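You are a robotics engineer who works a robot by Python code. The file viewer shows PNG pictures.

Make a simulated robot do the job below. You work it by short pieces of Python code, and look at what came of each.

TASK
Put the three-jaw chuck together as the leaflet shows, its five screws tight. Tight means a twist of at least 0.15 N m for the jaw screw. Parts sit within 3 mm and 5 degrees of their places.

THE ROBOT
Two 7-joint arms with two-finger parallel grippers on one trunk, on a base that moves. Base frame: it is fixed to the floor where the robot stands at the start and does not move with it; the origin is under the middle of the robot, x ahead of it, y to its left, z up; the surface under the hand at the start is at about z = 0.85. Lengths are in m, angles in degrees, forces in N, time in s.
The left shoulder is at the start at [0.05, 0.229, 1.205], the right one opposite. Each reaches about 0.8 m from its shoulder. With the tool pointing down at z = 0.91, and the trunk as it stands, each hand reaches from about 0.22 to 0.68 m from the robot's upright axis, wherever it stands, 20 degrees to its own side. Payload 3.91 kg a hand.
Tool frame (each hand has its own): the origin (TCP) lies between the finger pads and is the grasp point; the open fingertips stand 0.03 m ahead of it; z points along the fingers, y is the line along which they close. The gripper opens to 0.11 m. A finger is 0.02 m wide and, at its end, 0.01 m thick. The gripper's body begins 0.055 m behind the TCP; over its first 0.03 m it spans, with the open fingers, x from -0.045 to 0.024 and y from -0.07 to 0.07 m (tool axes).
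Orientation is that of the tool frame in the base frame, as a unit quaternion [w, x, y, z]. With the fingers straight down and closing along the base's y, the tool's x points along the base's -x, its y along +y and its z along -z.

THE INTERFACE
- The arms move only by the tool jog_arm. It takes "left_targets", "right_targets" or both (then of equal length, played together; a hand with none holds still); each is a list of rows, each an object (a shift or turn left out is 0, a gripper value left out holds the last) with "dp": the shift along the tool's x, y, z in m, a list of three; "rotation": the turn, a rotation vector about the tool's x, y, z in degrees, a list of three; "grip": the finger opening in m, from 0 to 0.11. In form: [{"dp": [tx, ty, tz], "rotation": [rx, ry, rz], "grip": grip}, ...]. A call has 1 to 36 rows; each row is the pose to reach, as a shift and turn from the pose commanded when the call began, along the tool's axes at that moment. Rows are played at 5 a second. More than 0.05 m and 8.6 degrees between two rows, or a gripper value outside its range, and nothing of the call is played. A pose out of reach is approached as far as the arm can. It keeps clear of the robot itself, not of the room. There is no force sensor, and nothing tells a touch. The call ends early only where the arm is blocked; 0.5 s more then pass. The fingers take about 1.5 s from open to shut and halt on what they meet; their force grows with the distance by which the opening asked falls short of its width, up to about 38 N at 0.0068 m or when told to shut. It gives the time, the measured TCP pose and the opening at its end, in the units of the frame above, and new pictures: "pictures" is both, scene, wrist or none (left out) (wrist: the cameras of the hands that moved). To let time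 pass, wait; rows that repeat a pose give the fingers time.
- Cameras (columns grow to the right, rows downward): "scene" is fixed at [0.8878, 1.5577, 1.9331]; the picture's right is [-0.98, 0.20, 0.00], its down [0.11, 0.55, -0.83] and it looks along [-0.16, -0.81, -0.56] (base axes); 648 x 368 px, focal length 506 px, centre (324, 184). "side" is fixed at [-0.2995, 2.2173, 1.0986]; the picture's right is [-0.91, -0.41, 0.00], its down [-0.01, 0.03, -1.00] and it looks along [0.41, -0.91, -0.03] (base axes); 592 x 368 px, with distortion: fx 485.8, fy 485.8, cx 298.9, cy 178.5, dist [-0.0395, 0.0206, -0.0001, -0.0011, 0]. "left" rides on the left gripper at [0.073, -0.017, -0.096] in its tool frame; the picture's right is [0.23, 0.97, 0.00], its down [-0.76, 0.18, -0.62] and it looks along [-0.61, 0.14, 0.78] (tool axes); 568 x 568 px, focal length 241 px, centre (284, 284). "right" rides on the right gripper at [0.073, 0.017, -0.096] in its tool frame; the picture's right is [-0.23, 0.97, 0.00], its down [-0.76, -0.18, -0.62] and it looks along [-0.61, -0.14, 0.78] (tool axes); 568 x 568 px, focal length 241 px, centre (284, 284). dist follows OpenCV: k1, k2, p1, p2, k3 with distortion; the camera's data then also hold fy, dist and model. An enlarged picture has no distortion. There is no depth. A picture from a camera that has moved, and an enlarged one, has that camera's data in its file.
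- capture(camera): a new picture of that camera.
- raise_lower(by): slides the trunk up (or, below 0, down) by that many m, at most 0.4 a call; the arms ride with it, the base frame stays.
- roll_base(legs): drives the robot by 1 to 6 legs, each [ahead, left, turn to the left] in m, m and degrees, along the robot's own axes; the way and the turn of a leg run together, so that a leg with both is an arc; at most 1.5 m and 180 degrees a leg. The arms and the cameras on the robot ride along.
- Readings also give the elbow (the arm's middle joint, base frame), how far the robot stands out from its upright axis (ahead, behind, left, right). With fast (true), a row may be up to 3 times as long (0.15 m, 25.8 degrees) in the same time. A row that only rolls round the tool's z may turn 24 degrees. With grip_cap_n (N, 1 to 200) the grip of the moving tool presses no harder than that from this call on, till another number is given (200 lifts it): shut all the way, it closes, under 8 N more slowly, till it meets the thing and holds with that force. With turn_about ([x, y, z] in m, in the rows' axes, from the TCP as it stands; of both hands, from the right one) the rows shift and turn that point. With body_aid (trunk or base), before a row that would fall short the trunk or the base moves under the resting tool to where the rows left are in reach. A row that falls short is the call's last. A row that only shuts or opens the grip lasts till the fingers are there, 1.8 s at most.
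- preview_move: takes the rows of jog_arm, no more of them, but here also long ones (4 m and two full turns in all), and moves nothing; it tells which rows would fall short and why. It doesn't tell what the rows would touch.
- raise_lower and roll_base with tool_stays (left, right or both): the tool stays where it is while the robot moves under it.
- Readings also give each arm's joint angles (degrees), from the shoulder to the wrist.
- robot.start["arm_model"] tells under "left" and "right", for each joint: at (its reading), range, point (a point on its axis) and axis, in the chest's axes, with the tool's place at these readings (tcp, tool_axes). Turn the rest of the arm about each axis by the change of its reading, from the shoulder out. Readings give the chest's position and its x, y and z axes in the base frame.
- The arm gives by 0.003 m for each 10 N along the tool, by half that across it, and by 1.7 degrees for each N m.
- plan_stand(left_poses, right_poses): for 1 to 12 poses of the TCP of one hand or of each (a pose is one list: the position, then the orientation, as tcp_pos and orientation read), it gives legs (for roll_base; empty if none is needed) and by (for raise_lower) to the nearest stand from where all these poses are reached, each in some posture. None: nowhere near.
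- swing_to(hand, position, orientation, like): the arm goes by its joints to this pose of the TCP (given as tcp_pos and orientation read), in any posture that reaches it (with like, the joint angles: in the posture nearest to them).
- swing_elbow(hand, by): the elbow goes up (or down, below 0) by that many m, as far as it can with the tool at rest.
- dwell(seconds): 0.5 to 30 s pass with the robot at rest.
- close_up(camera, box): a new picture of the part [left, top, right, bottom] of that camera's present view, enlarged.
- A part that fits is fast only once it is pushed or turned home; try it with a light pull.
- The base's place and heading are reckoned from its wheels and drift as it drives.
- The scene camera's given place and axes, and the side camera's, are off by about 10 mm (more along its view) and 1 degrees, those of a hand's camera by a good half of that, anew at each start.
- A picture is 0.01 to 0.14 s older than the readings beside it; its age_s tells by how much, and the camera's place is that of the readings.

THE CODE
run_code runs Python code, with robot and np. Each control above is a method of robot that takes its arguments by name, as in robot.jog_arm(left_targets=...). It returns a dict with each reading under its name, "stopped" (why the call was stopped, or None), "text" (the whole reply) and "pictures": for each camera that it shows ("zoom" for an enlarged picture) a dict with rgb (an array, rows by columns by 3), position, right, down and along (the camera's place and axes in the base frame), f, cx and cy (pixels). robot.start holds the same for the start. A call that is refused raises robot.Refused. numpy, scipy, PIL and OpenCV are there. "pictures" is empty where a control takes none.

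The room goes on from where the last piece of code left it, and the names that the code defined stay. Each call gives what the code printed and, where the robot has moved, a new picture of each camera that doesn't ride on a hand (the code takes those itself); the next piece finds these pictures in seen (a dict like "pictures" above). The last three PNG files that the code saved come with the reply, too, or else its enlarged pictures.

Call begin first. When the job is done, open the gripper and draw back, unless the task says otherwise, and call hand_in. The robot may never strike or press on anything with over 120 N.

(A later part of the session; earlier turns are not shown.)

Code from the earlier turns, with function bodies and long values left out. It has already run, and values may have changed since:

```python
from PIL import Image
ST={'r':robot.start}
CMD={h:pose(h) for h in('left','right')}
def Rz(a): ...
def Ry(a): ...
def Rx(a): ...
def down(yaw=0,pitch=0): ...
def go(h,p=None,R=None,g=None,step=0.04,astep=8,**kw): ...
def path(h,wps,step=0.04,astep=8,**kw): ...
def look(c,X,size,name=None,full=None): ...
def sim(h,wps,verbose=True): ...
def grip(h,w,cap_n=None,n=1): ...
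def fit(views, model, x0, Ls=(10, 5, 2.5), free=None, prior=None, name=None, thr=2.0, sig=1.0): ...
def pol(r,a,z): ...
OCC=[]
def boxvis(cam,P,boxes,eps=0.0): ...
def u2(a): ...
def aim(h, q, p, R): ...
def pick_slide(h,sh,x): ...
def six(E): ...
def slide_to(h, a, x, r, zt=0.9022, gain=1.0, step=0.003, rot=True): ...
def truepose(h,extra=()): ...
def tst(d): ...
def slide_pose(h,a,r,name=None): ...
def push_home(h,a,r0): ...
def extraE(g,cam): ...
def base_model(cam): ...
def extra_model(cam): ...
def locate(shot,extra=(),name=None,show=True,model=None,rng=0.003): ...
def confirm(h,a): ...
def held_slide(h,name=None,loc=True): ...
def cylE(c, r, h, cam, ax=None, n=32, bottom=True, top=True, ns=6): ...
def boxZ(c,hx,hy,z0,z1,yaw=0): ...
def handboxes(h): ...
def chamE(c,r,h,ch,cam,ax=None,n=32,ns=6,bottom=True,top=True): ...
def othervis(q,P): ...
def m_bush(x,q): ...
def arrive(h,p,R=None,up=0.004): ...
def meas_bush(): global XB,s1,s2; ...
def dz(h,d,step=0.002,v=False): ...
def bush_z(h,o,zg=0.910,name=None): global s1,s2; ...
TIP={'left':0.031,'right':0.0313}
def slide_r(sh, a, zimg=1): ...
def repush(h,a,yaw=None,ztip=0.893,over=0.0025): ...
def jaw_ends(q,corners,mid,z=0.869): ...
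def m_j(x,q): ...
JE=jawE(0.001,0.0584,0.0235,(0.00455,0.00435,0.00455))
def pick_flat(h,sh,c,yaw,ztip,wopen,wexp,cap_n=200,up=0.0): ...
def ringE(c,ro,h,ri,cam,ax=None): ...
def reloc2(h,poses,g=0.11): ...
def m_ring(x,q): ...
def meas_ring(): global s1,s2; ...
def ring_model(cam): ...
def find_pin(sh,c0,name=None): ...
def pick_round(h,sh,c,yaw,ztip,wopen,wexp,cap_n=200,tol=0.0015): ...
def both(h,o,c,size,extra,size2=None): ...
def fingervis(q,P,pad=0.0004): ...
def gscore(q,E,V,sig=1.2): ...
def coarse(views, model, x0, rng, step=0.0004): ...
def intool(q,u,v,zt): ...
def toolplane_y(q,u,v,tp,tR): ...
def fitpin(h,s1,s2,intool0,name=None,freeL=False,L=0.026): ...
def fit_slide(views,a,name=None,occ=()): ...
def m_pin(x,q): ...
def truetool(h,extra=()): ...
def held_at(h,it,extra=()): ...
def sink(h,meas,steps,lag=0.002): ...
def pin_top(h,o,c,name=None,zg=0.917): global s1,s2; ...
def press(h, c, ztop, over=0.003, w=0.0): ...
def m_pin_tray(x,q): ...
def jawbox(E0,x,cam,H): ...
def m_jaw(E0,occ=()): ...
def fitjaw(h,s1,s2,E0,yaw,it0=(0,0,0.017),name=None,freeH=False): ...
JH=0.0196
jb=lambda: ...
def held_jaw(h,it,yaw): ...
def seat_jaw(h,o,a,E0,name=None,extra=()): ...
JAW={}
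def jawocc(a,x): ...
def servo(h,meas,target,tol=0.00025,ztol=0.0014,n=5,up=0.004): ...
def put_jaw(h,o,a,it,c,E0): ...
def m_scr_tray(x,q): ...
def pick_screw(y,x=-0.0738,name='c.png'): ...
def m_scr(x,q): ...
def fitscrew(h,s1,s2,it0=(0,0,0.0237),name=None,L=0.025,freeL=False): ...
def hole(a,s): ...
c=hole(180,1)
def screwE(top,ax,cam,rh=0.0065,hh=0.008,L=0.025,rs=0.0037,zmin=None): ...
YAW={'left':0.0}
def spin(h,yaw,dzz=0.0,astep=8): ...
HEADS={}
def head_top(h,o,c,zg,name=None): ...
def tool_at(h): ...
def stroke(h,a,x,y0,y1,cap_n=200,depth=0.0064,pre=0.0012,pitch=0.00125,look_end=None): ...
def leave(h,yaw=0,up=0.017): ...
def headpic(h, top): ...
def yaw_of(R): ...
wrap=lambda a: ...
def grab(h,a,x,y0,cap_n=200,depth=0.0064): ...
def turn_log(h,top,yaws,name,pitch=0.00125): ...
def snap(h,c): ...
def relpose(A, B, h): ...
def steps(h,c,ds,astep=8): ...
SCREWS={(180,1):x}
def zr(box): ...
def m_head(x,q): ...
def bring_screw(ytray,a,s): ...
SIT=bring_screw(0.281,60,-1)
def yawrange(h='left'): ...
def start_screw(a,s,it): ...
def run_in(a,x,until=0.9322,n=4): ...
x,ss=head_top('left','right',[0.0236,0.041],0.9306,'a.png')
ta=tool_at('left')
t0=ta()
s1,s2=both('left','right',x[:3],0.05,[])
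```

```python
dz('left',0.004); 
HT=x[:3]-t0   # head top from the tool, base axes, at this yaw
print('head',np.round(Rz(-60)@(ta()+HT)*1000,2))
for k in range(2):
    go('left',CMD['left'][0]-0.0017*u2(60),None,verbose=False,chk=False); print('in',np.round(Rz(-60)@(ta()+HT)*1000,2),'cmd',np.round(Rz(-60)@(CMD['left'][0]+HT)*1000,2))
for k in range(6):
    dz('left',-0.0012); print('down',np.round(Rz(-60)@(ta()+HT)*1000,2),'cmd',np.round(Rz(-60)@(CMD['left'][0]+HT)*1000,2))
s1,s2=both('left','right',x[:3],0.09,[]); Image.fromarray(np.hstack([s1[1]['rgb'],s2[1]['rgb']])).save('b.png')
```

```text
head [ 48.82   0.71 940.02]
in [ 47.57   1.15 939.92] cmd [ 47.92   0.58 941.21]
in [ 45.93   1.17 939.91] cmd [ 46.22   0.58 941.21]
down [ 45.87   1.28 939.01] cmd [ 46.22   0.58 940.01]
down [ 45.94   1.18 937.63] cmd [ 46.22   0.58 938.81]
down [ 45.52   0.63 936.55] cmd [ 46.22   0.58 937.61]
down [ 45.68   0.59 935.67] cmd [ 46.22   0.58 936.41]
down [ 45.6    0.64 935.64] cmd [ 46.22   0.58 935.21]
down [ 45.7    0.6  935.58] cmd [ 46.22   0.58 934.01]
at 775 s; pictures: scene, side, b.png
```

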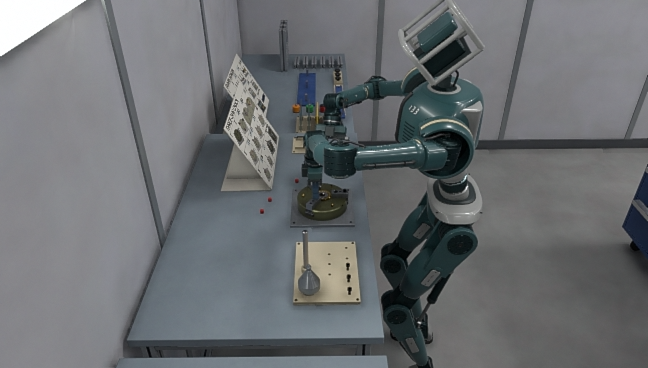

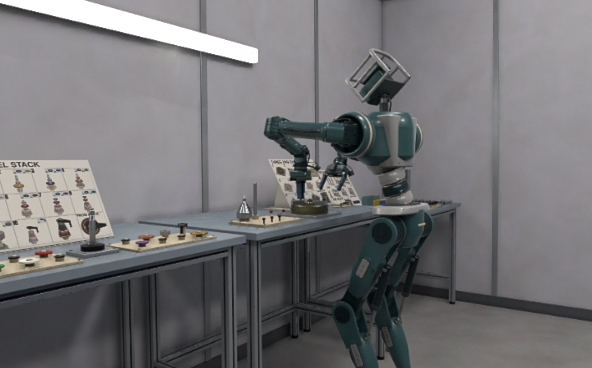

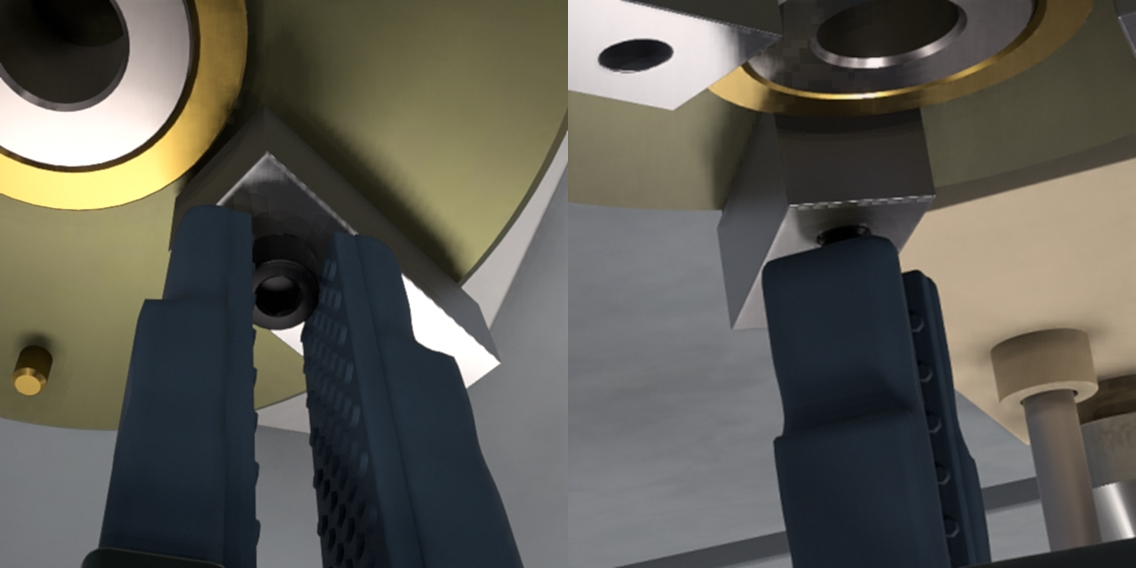

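```python
go('left',CMD['left'][0]+0.0003*u2(60),None,verbose=False,chk=False)
spin('left',max(np.ceil(yawrange()[1]),-75),-0.0002); print(np.round(Rz(-60)@(ta()+[0,0,HT[2]])*1000,2))
leave('left'); x,ss=head_top('left','right',hole(60,-1),0.935,'a.png'); print(np.round(Rz(-60)@x[:3]*1000,2))
x=run_in(60,x,until=0.9325,n=1); print(np.round(Rz(-60)@x[:3]*1000,2))
```

```text
[ 45.34  -0.16 935.66]
left grip 0.0224
   head top [ 25.2   42.64 935.1 ] [-6.7  3.6] 0.68 102
[ 49.53  -0.5  935.1 ]
   off mm [0.77 0.47 0.39]
   off mm [ 0.08  0.57 -0.19]
left grip 0.0117
left grip 0.0218
   head top [ 25.85  41.82 930.7 ] [0.  0.6] 0.72 136
   stroke 260.0 -57.0 went in 4.4
[ 49.14  -1.48 930.7 ]
at 799 s; pictures: scene, side, a.png, b.png
```

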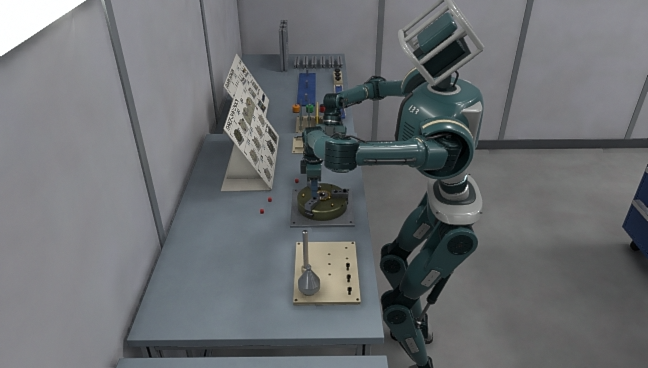

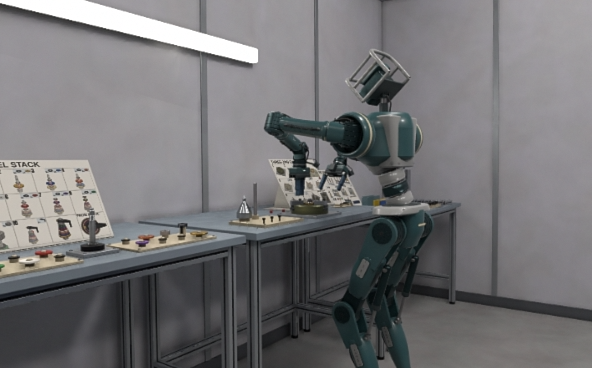

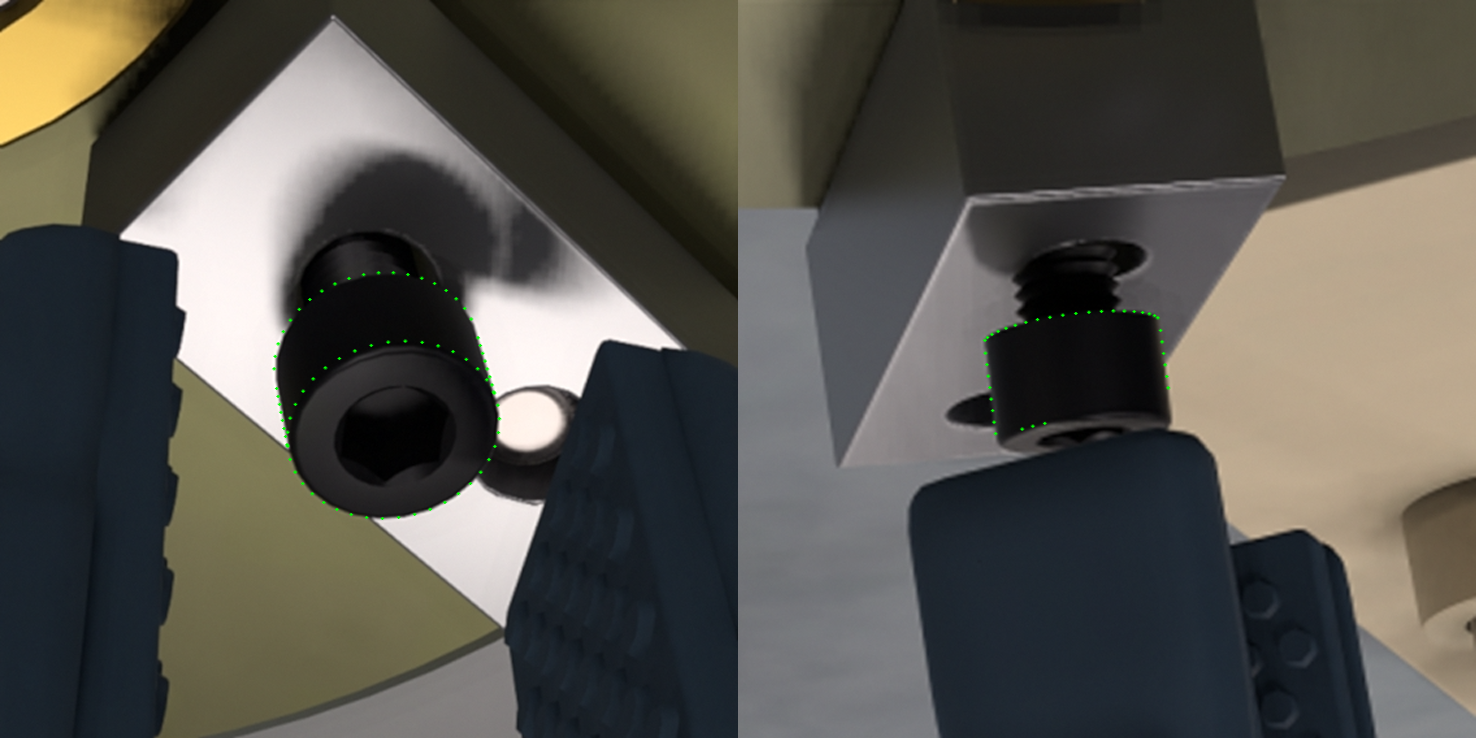

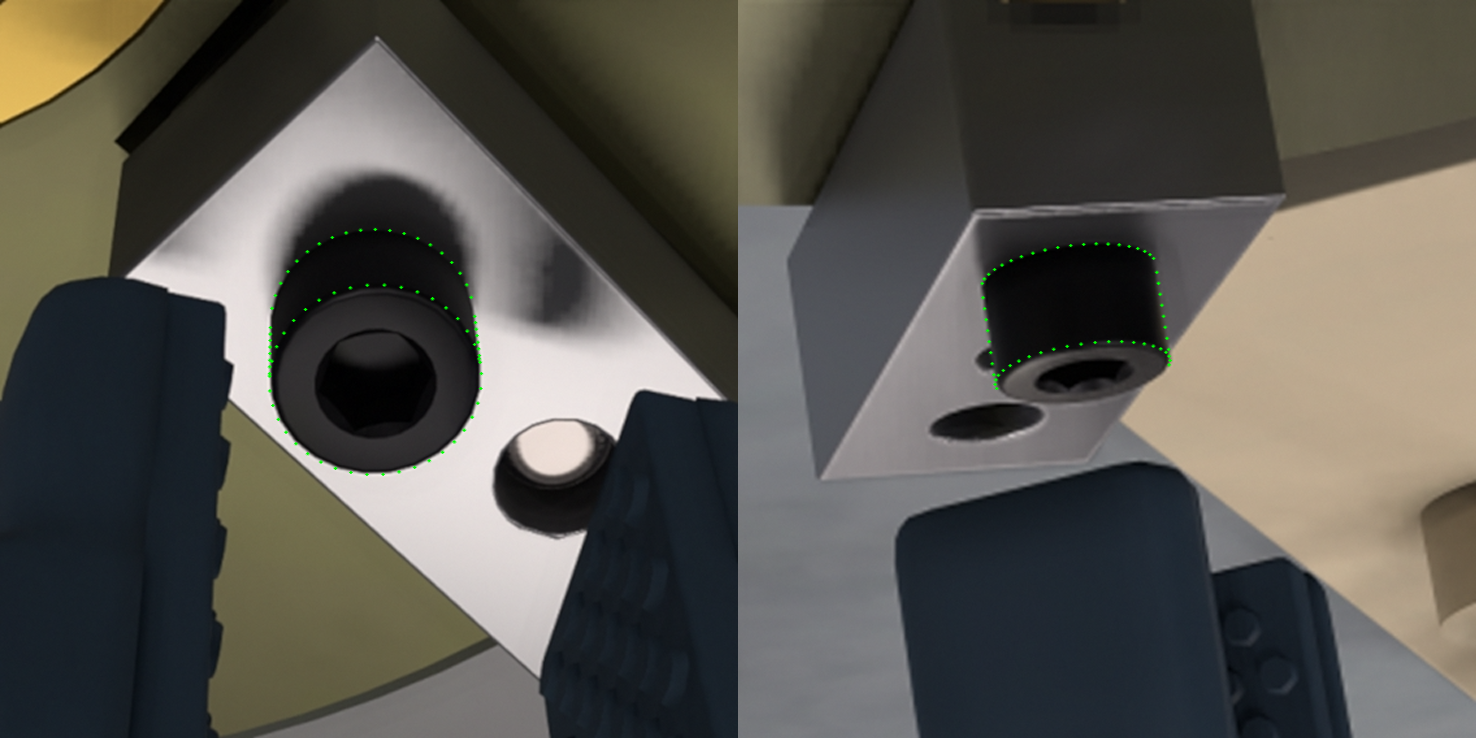

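```python
SCREWS[(60,-1)]=x; HEADS[(60,-1)]=boxZ(x[:2],0.0062,0.0062,0.9226,x[2])
dz('left',0.02,0.01)
go('left',pol(0.075,60,0.985),down(0),verbose=False); spin('left',240,astep=20)
go('left',pol(0.085,60,0.985),down(240),verbose=False)
s1,s2=both('left','right',pol(0.075,60,0.91),0.1,list(HEADS.values()))
m=m_jaw(JE,list(HEADS.values())); best=None
for dy in(-4,-2,0,2,4):
    x0=coarse([s1[1],s2[1]],m,np.r_[pol(0.065,60,0.9226),240+dy,0,0,JH],(.002,.002,0))
    r=fit([s1[1],s2[1]],m,x0,Ls=(8,5,3),free=[0,1,3],sig=1.2)
    if best is None or r[2]/(r[1]+.5)>best[2]/(best[1]+.5): best=r
xj,e,n=fit([s1[1],s2[1]],m,best[0],Ls=(3,),free=[0,1,3],name='a.png',sig=1.2); print(np.round(Rz(-60)@xj[:3]*1000,2),xj[3]-240,e,n)
look('left',pol(0.09,60,0.895),0.06,'b.png');
```

```text
[ 65.92  -1.09 922.6 ] -3.2622559961988884 0.36117092344814417 155
at 804 s; pictures: scene, side, a.png, b.png
```

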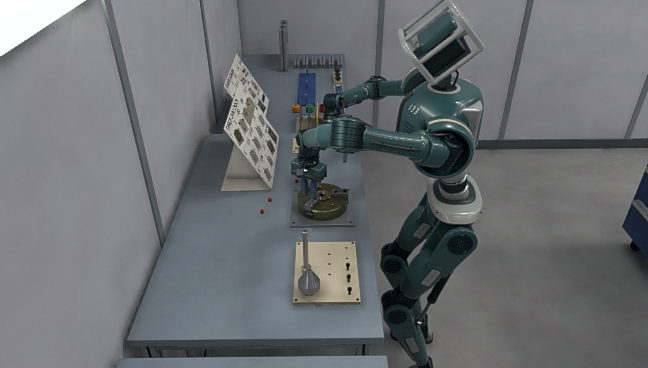

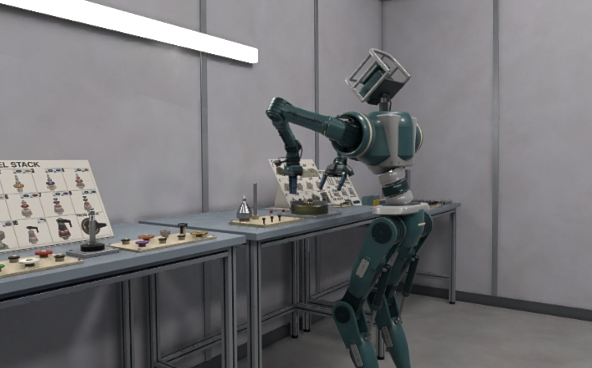

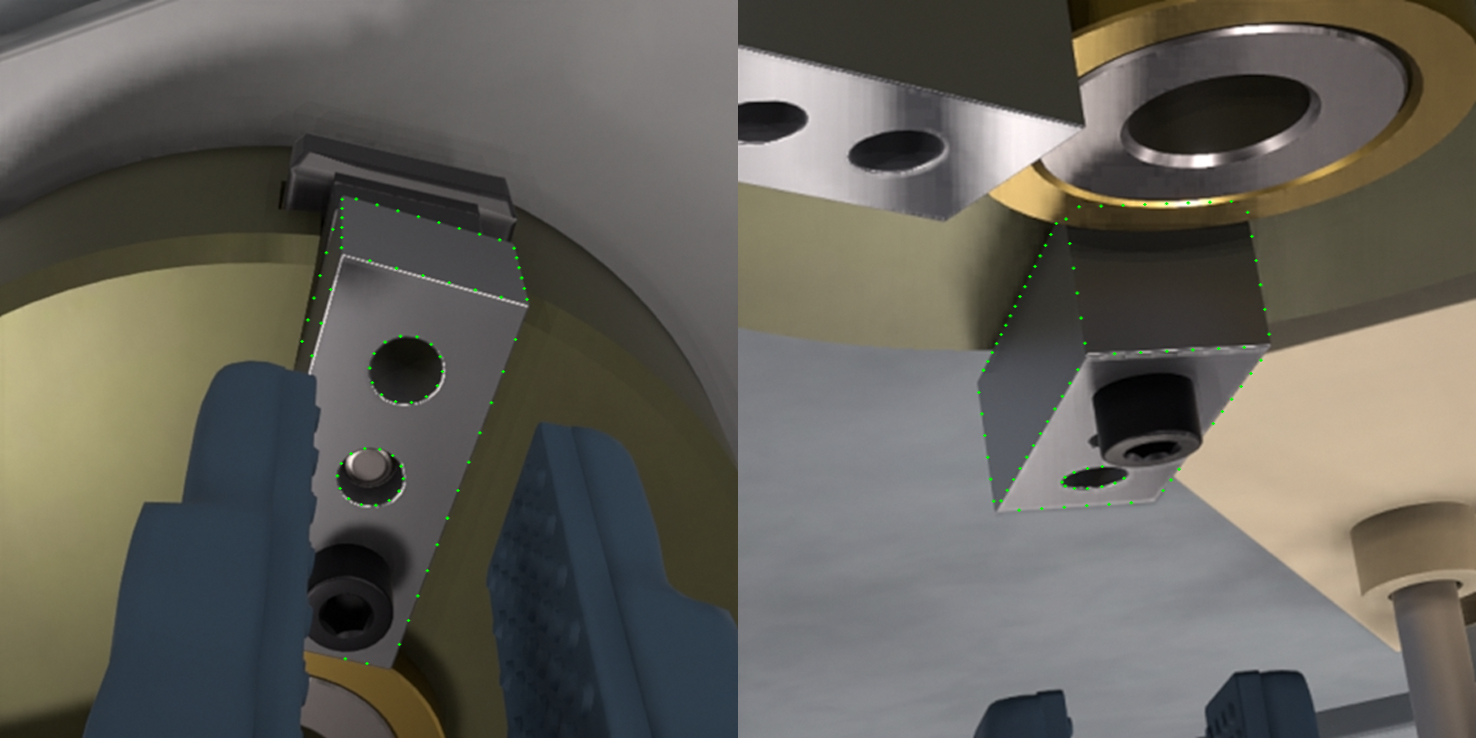

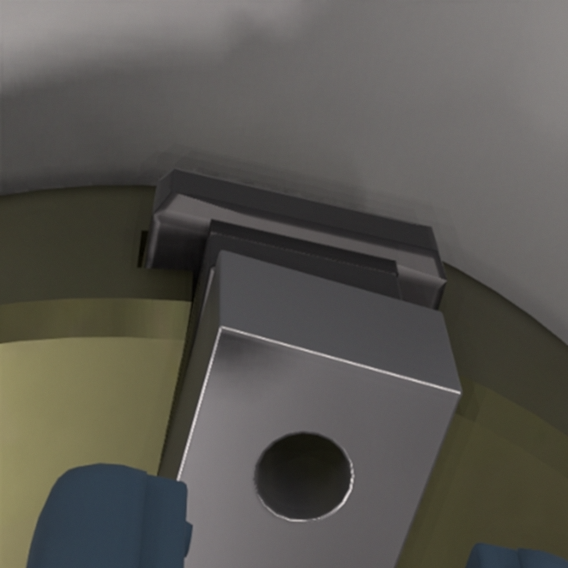

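```python
def grab_jaw(h,a,xj,yaw,off=0.004):
    go(h,None,None,g=0.04,verbose=False,chk=False); ya=xj[3]-(a+180); spin(h,yaw+ya,astep=20)
    tgt=xj[:3]*[1,1,0]+off*u2(a)+[0,0,0.909+TIP[h]]; ta=tool_at(h)
    go(h,CMD[h][0]+tgt+[0,0,0.02]-ta(),None,verbose=False); go(h,CMD[h][0]+tgt+[0,0,0.003]-ta(),None,step=0.006,verbose=False)
    servo(h,ta,tgt,tol=0.0008,ztol=0.002,n=3); grip(h,0,200,3); tp,tR=truetool(h,list(HEADS.values())); return tR.T@(xj[:3]-tp)
it=grab_jaw('left',60,xj,240); mj=held_at('left',it,list(HEADS.values())); rt=lambda p,a=60: np.round(Rz(-a)@p*1000,2)
print(rt(mj()))
spin('left',240); p=mj(); print(rt(p))
go('left',CMD['left'][0]+(pol(0.063,60,p[2])-p),None,step=0.002,verbose=False,chk=False); print(rt(mj()))
for k in range(3):
    go('left',CMD['left'][0]-0.0015*u2(60),None,verbose=False,chk=False); print('push',rt(mj()),'cmd',rt(CMD['left'][0]+CMD['left'][1]@it))
look('left',pol(0.088,60,0.895),0.06,'b.png');
```

```text
off mm [2.01 0.07 2.99]
   off mm [-0.07  0.82 -0.69]
   off mm [0.61 0.73 0.48]
left grip 0.0237
[ 65.92  -1.1  922.59]
[ 65.32  -1.2  922.52]
[ 63.29  -0.12 922.58]
push [ 61.74  -0.67 922.52] cmd [ 61.89  -0.03 923.64]
push [ 61.58  -0.65 922.57] cmd [ 60.39  -0.03 923.64]
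push [ 61.29  -0.43 922.71] cmd [ 58.89  -0.03 923.64]
at 814 s; pictures: scene, side, b.png
```

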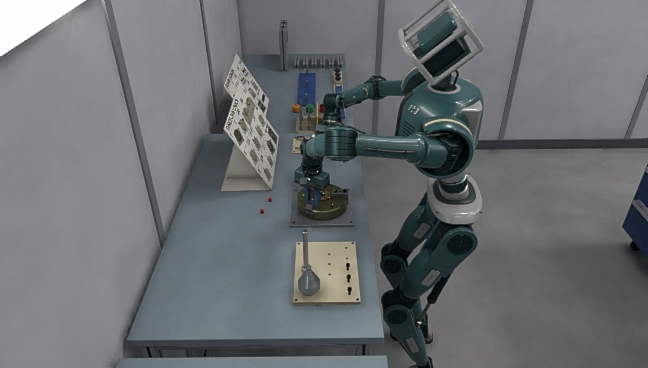

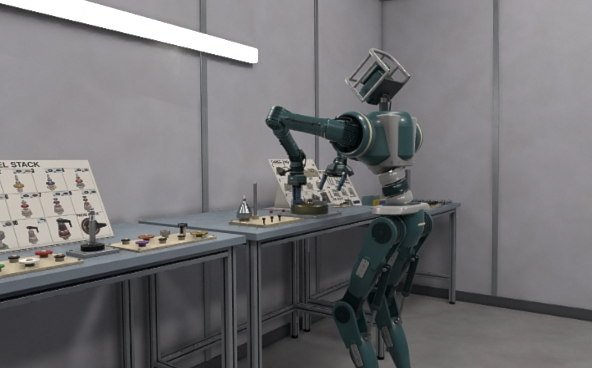

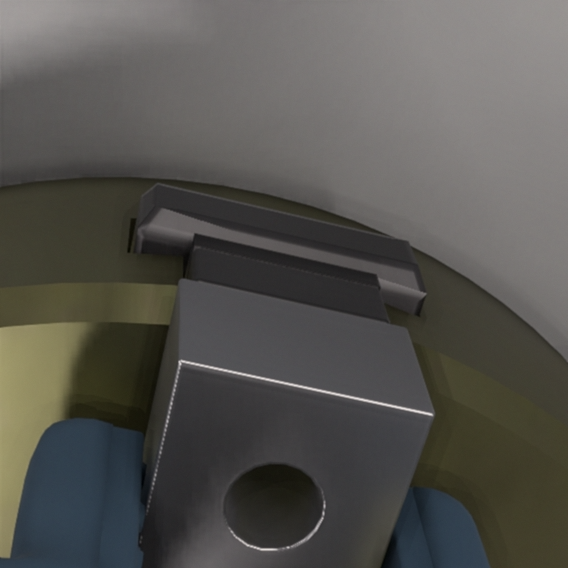

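```python
go('left',CMD['left'][0]+0.0034*u2(60),None,verbose=False,chk=False); print(rt(mj()))
grip('left',0.04,None,2); dz('left',0.035,0.008)
def meas_jaw(h,o,a,E0,name=None,x0=None):
    c=pol(0.0627,a,0.9226); s1,s2=both(h,o,c-[0,0,0.008],0.11,list(HEADS.values()))
    m=m_jaw(E0,list(HEADS.values())); best=None
    for dy in(-2,0,2):
        x0=coarse([s1[1],s2[1]],m,np.r_[c+0.001*u2(a),a+180+dy,0,0,JH],(.0028,.0028,0))
        r=fit([s1[1],s2[1]],m,x0,Ls=(7,3),free=[0,1,3],sig=1.2)
        if best is None or r[2]/(r[1]+.5)>best[2]/(best[1]+.5): best=r
    x,e,n=fit([s1[1],s2[1]],m,best[0],Ls=(3,),free=[0,1,2,3],name=name,sig=1.2)
    print('   jaw',a,'r,t,z',np.round(Rz(-a)@x[:3]*1000,2),np.round(x[3]-a-180,2),round(e,2),n); JAW[a]=x; return x
HEADS[(60,-1)]=boxZ(pol(0.0465,60,0),0.0062,0.0062,0.9226,0.9307)
xj=meas_jaw('left','right',60,JE,'a.png')
spin('left',120,astep=20); spin('left',0,astep=20); go('left',pol(0.0465,60,0.972),down(0),g=0.022,verbose=False)
x,ss=head_top('left','right',pol(0.0465,60,0),0.9306,'b.png'); print(rt(x[:3]))
```

```text
[ 61.58  -0.44 922.55]
left grip 0.0398
   jaw 60 r,t,z [ 61.73  -0.28 922.66] -0.17 0.35 175
   head top [ 23.98  38.84 930.77] [ 0.4 -0.3] 0.53 124
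[ 45.62  -1.35 930.77]
at 821 s; pictures: scene, side, a.png, b.png
```

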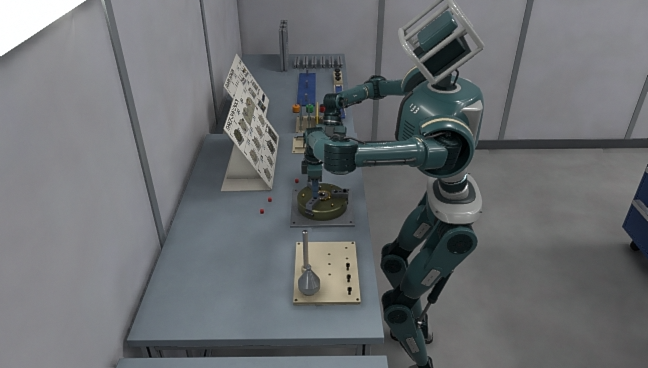

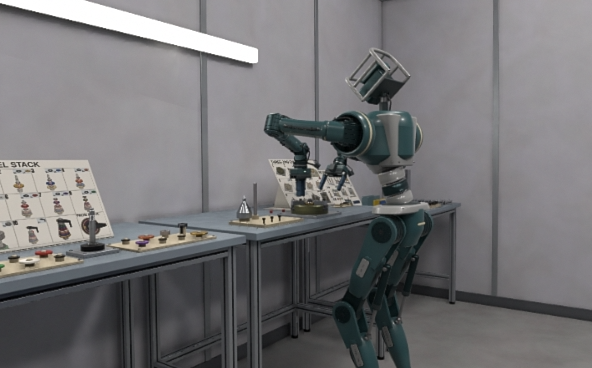

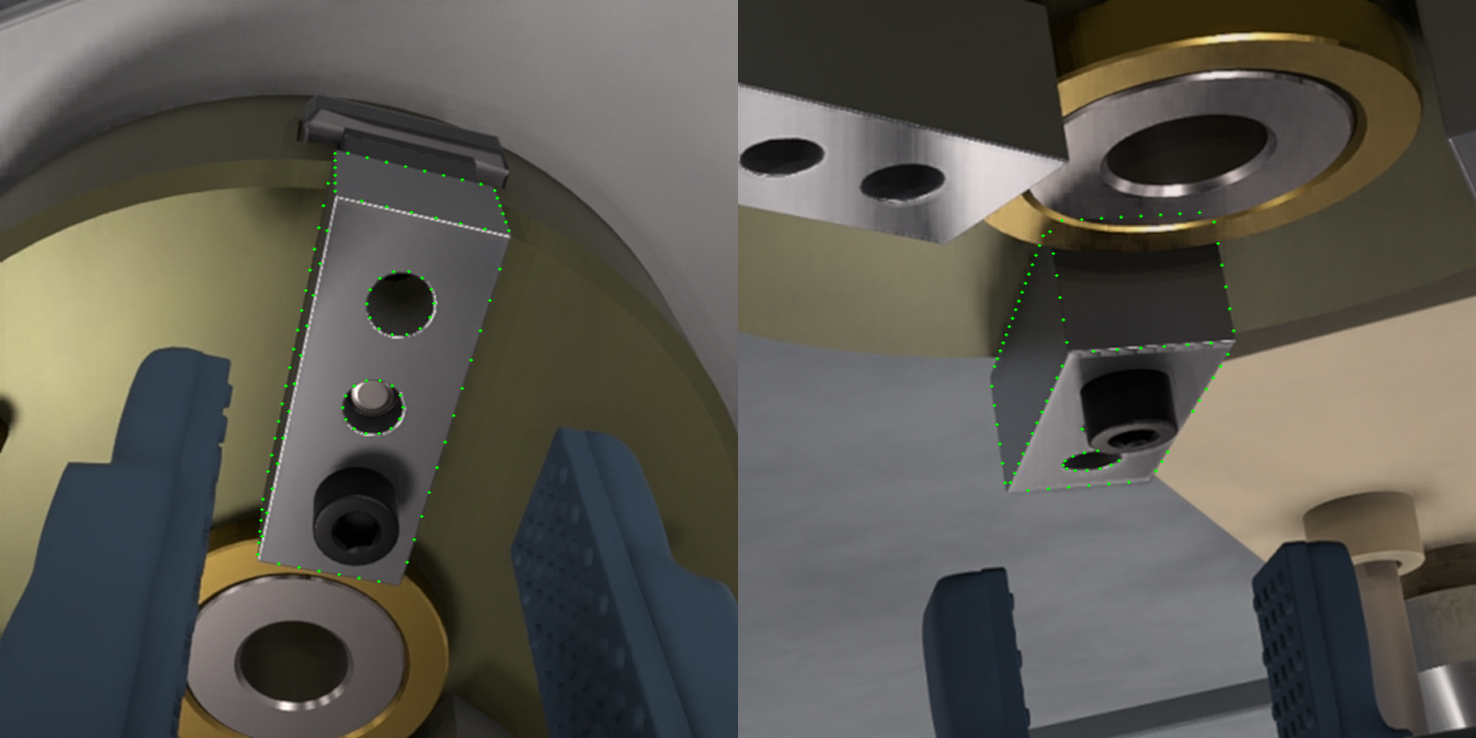

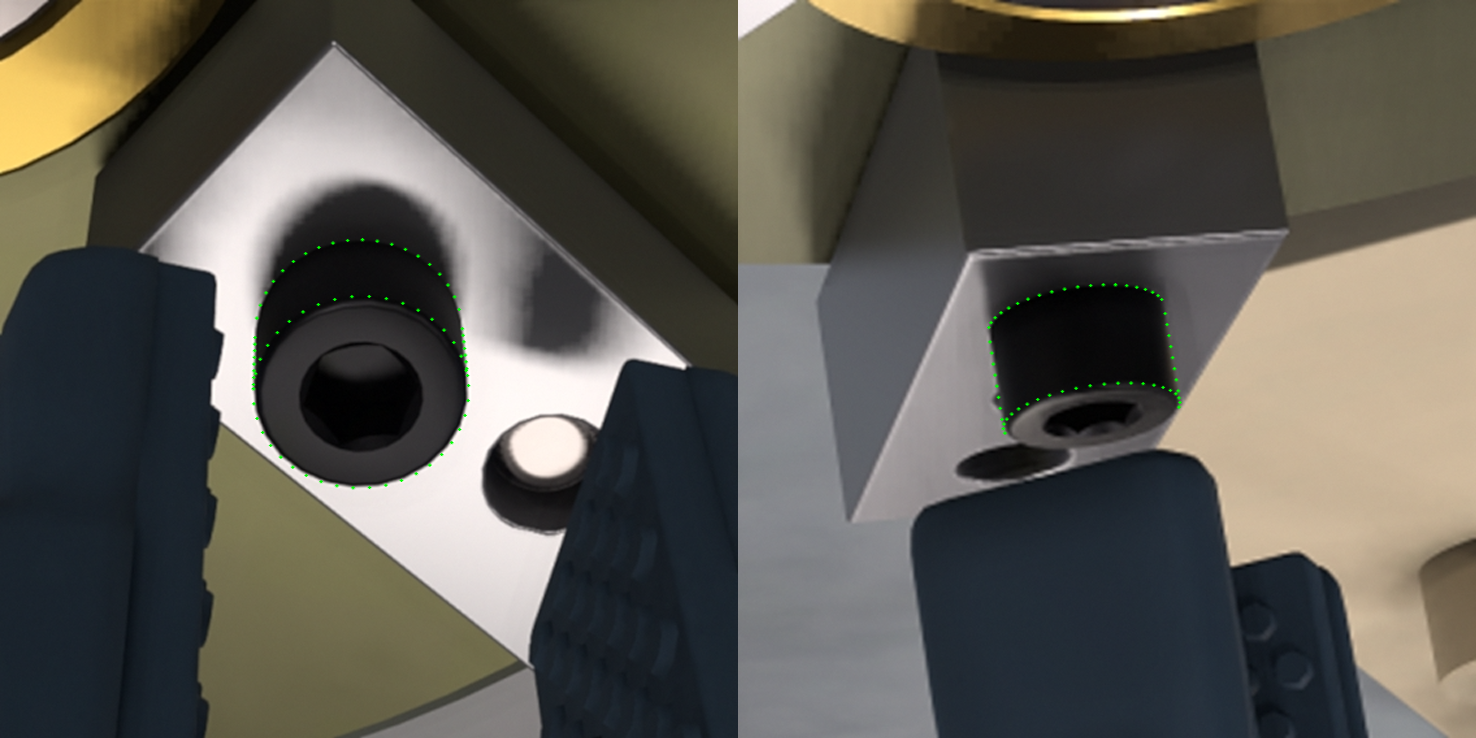

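```python
grab('left',60,x,0); t0=ta(); HT=x[:3]-t0; hd=lambda: ta()+HT
for k in range(2): dz('left',0.002); print('up',rt(hd()))
dz('left',0.005); print('up',rt(hd()))
servo('left',hd,pol(0.0463,60,0.939)+Rz(60)@[0,-0.0002,0],tol=0.0004,n=6,up=0.003)
for k in range(7):
    dz('left',-0.0012); print('down',rt(hd()),'cmd',rt(CMD['left'][0]+HT))
look('right',x[:3],0.05,'a.png');
```

```text
off mm [-0.38  0.42 -0.43]
left grip 0.0116
up [ 45.59  -1.42 932.77]
up [ 46.04  -1.71 934.58]
up [ 46.19  -2.03 939.62]
   off mm [ 1.55 -1.02  0.61]
   off mm [-0.01  0.07  1.4 ]
   off mm [-0.78 -1.18 -0.13]
   off mm [ 0.22 -0.04 -0.22]
down [ 46.32  -0.44 937.29] cmd [ 47.12  -0.68 938.54]
down [ 46.26  -0.36 936.22] cmd [ 47.12  -0.68 937.34]
down [ 46.24  -0.36 935.16] cmd [ 47.12  -0.68 936.14]
down [ 46.3   -0.4  934.05] cmd [ 47.12  -0.68 934.94]
down [ 47.09  -0.05 931.88] cmd [ 47.12  -0.68 933.74]
down [ 46.6    0.71 930.9 ] cmd [ 47.12  -0.68 932.54]
down [ 46.56   0.72 930.79] cmd [ 47.12  -0.68 931.34]
at 832 s; pictures: scene, side, a.png
```

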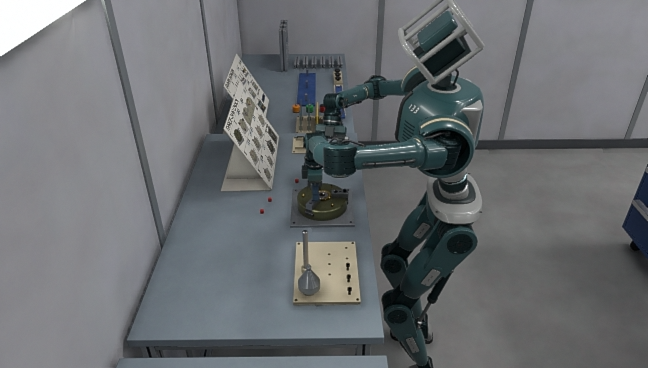

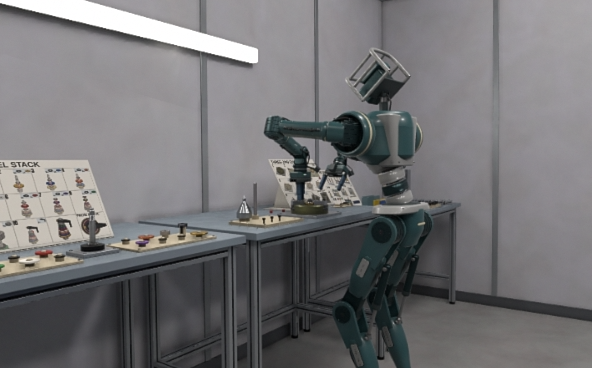

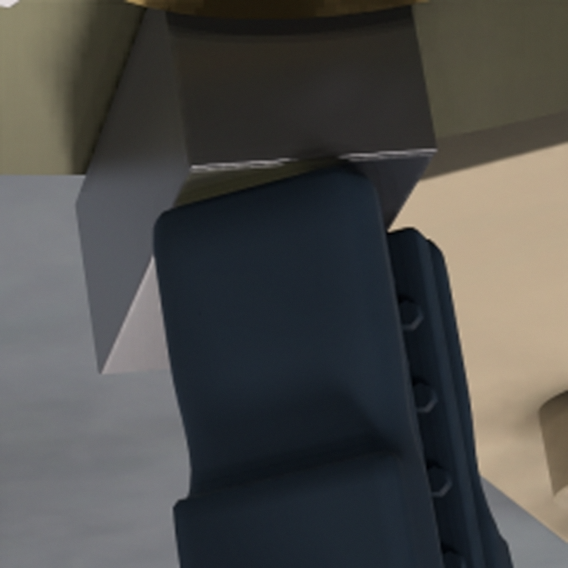

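```python
HEADS.pop((60,-1),None); SCREWS.pop((60,-1),None)
def probe(a,s,r=None,t=0.0):
    # the held screw goes into a hole in small steps; gives the height at which its head stops
    c=hole(a,s); p=hd()
    go('left',CMD['left'][0]+[0,0,0.9615-p[2]],None,step=0.004,verbose=False,chk=False)
    go('left',CMD['left'][0]+np.r_[(c-hd())[:2],0],None,step=0.012,verbose=False,chk=False)
    assert servo('left',hd,[c[0],c[1],0.9585],tol=0.0006,n=8)
    assert sink('left',hd,[0.005,0.005,0.005,0.004],lag=0.0022)
    tgt=pol(0.0624+0.016*s if r is None else r,a,0.939)+Rz(a)@[0,t,0]
    servo('left',hd,tgt,tol=0.0005,n=5,up=0.003); z0=hd()[2]-CMD['left'][0][2]
    for k in range(7):
        dz('left',-0.0012); p=hd(); lg=p[2]-CMD['left'][0][2]-z0; print('   down',rt(p,a),'lag',round(lg*1000,2))
        if lg>0.0017 or p[2]<0.933: break
    return p
p=probe(60,1)
look('right',p,0.06,'a.png');
```

```text
off mm [ 0.6  -0.56  1.62]
   off mm [0.15 0.05 0.2 ]
   at [ 39.37  66.71 953.82] lag 0.15
   at [ 39.54  67.48 949.57] lag 0.9
   at [ 39.25  66.13 944.  ] lag 0.33
   at [ 39.17  67.23 940.32] lag 0.65
   off mm [-0.02 -0.67  1.31]
   off mm [-0.03 -0.6  -0.26]
   off mm [ 0.15 -0.69  0.9 ]
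   off mm [ 0.01 -0.   -0.22]
   down [ 77.9    0.72 937.48] lag -0.1
   down [ 78.25   0.35 935.68] lag -0.69
   down [ 78.38   0.25 935.59] lag 0.41
   down [ 78.41   0.1  935.53] lag 1.56
   down [ 78.4    0.13 935.47] lag 2.7
at 845 s; pictures: scene, side, a.png
```

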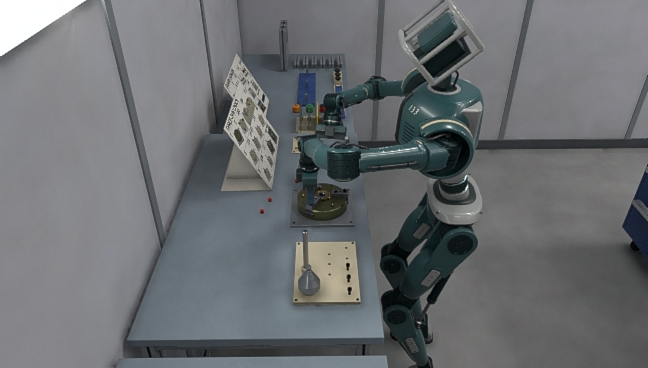

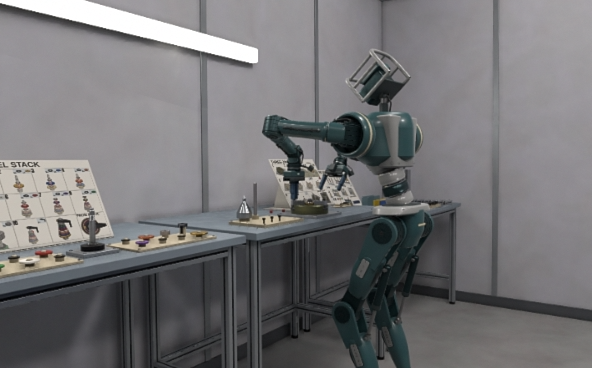

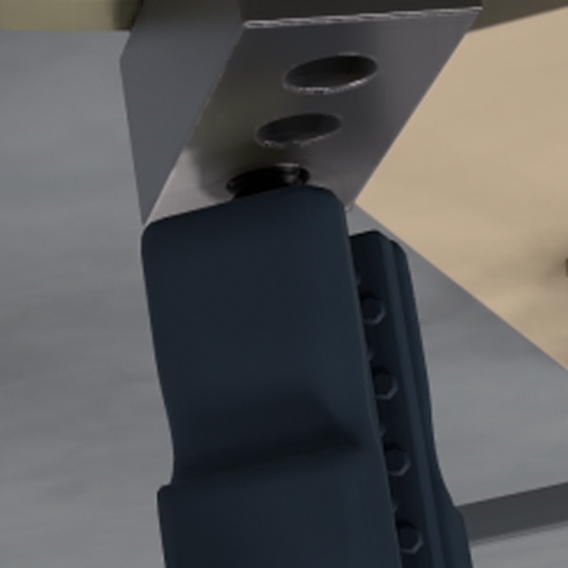

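```python
for k in range(3):
    dz('left',0.002); print('up',rt(hd()),'cmd',rt(CMD['left'][0]+HT))
assert hd()[2]>0.937
go('right',pol(0.20,-105,0.99),down(-280,30),verbose=False)
go('left',CMD['left'][0]+[0,0,0.972-hd()[2]],None,step=0.004,verbose=False,chk=False)
c=hole(-60,-1); go('left',CMD['left'][0]+np.r_[(c-hd())[:2],0],None,step=0.02,verbose=False)
p=probe(-60,-1)
look('right',p,0.06,'a.png');
```

```text
up [ 78.38   0.14 935.53] cmd [ 79.56  -0.02 935.62]
up [ 78.39   0.14 935.55] cmd [ 79.56  -0.02 937.62]
up [ 78.08   0.5  935.89] cmd [ 79.56  -0.02 939.62]
Traceback (most recent call last):
  File "code176", line 3, in <module>
    assert hd()[2]>0.937
           ^^^^^^^^^^^^^
AssertionError
at 846 s; pictures: scene, side, 2371_zoom.png, 2374_zoom.png, 2376_zoom.png
```

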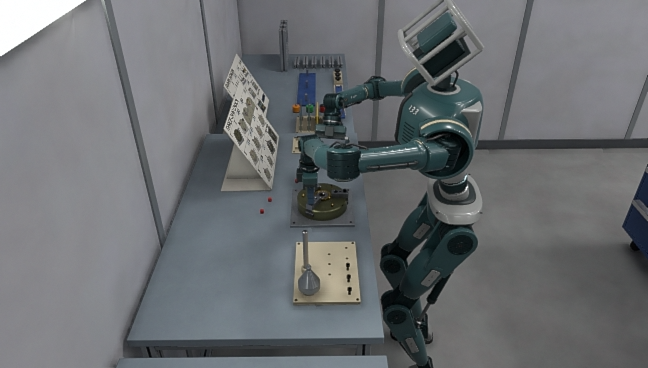

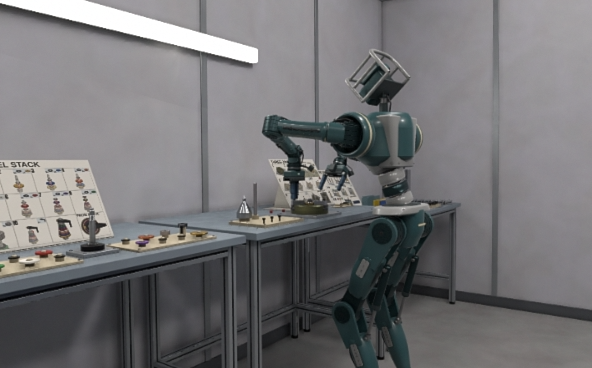

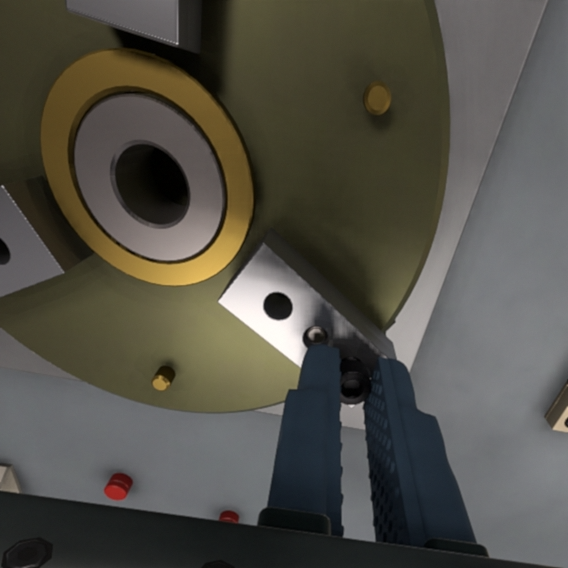

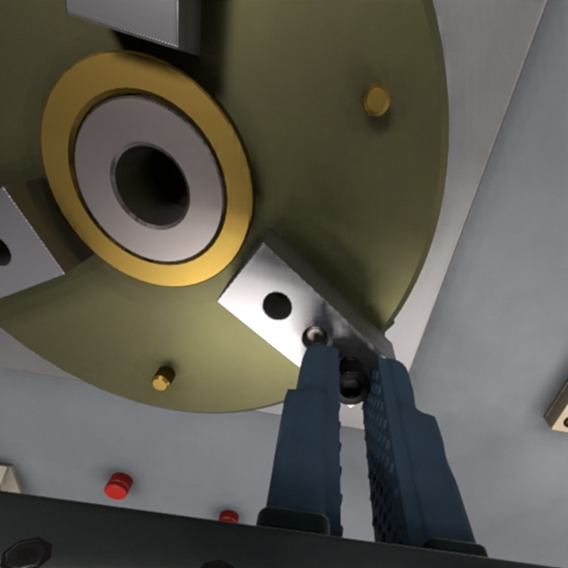

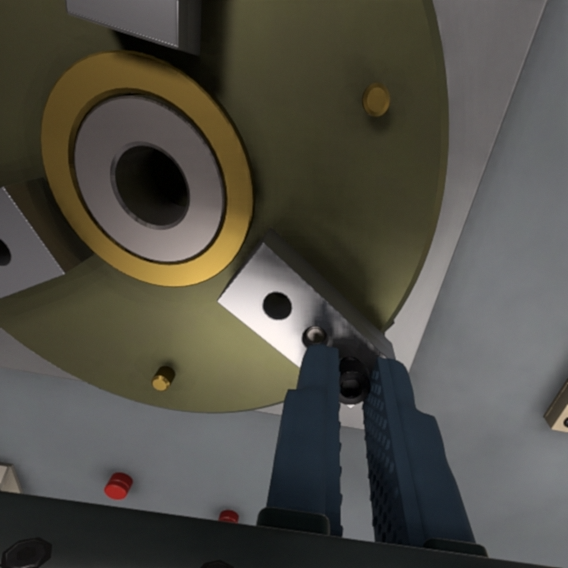

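```python
go('left',CMD['left'][0]-[0,0,0.0035]-0.001*u2(60),None,verbose=False,chk=False); print(rt(hd()))
spin('left',-45); leave('left'); x,ss=head_top('left','right',hole(60,1),0.935,'d.png'); print(rt(x[:3]))
SCREWS[(60,1)]=x; HEADS[(60,1)]=boxZ(x[:2],0.0062,0.0062,0.9226,x[2])
JAW[60][:3]=pol(0.0622,60,0.9226)
SIT=bring_screw(0.3306,60,-1)
```

```text
[ 77.63   0.02 935.55]
left grip 0.0223
   head top [ 39.06  67.92 935.42] [-0.   0.4] 0.64 119
[ 78.36   0.13 935.42]
   screw [-73.65 329.66 884.2 ] 0.34 54
left grip 0.0116
worst (0.08291127864076903, 'body', 'rod', array([-0.072,  0.304,  1.002])) end j [ 101.   28. -105.  104.  -83.   79. -101.] elbow [-0.0525  0.3254  1.2571]
   screw top [ 22.13  40.08 961.62] [0.2 0.8] L 24.5 0.42 112 top in tool [ 0.47  0.28 21.77] tip in tool [ 0.96  0.36 54.27]
   jaw 60 r,t,z [ 61.98   0.9  922.6 ] -1.49 0.46 144
at 866 s; pictures: scene, side, c.png, a.png, b.png
```

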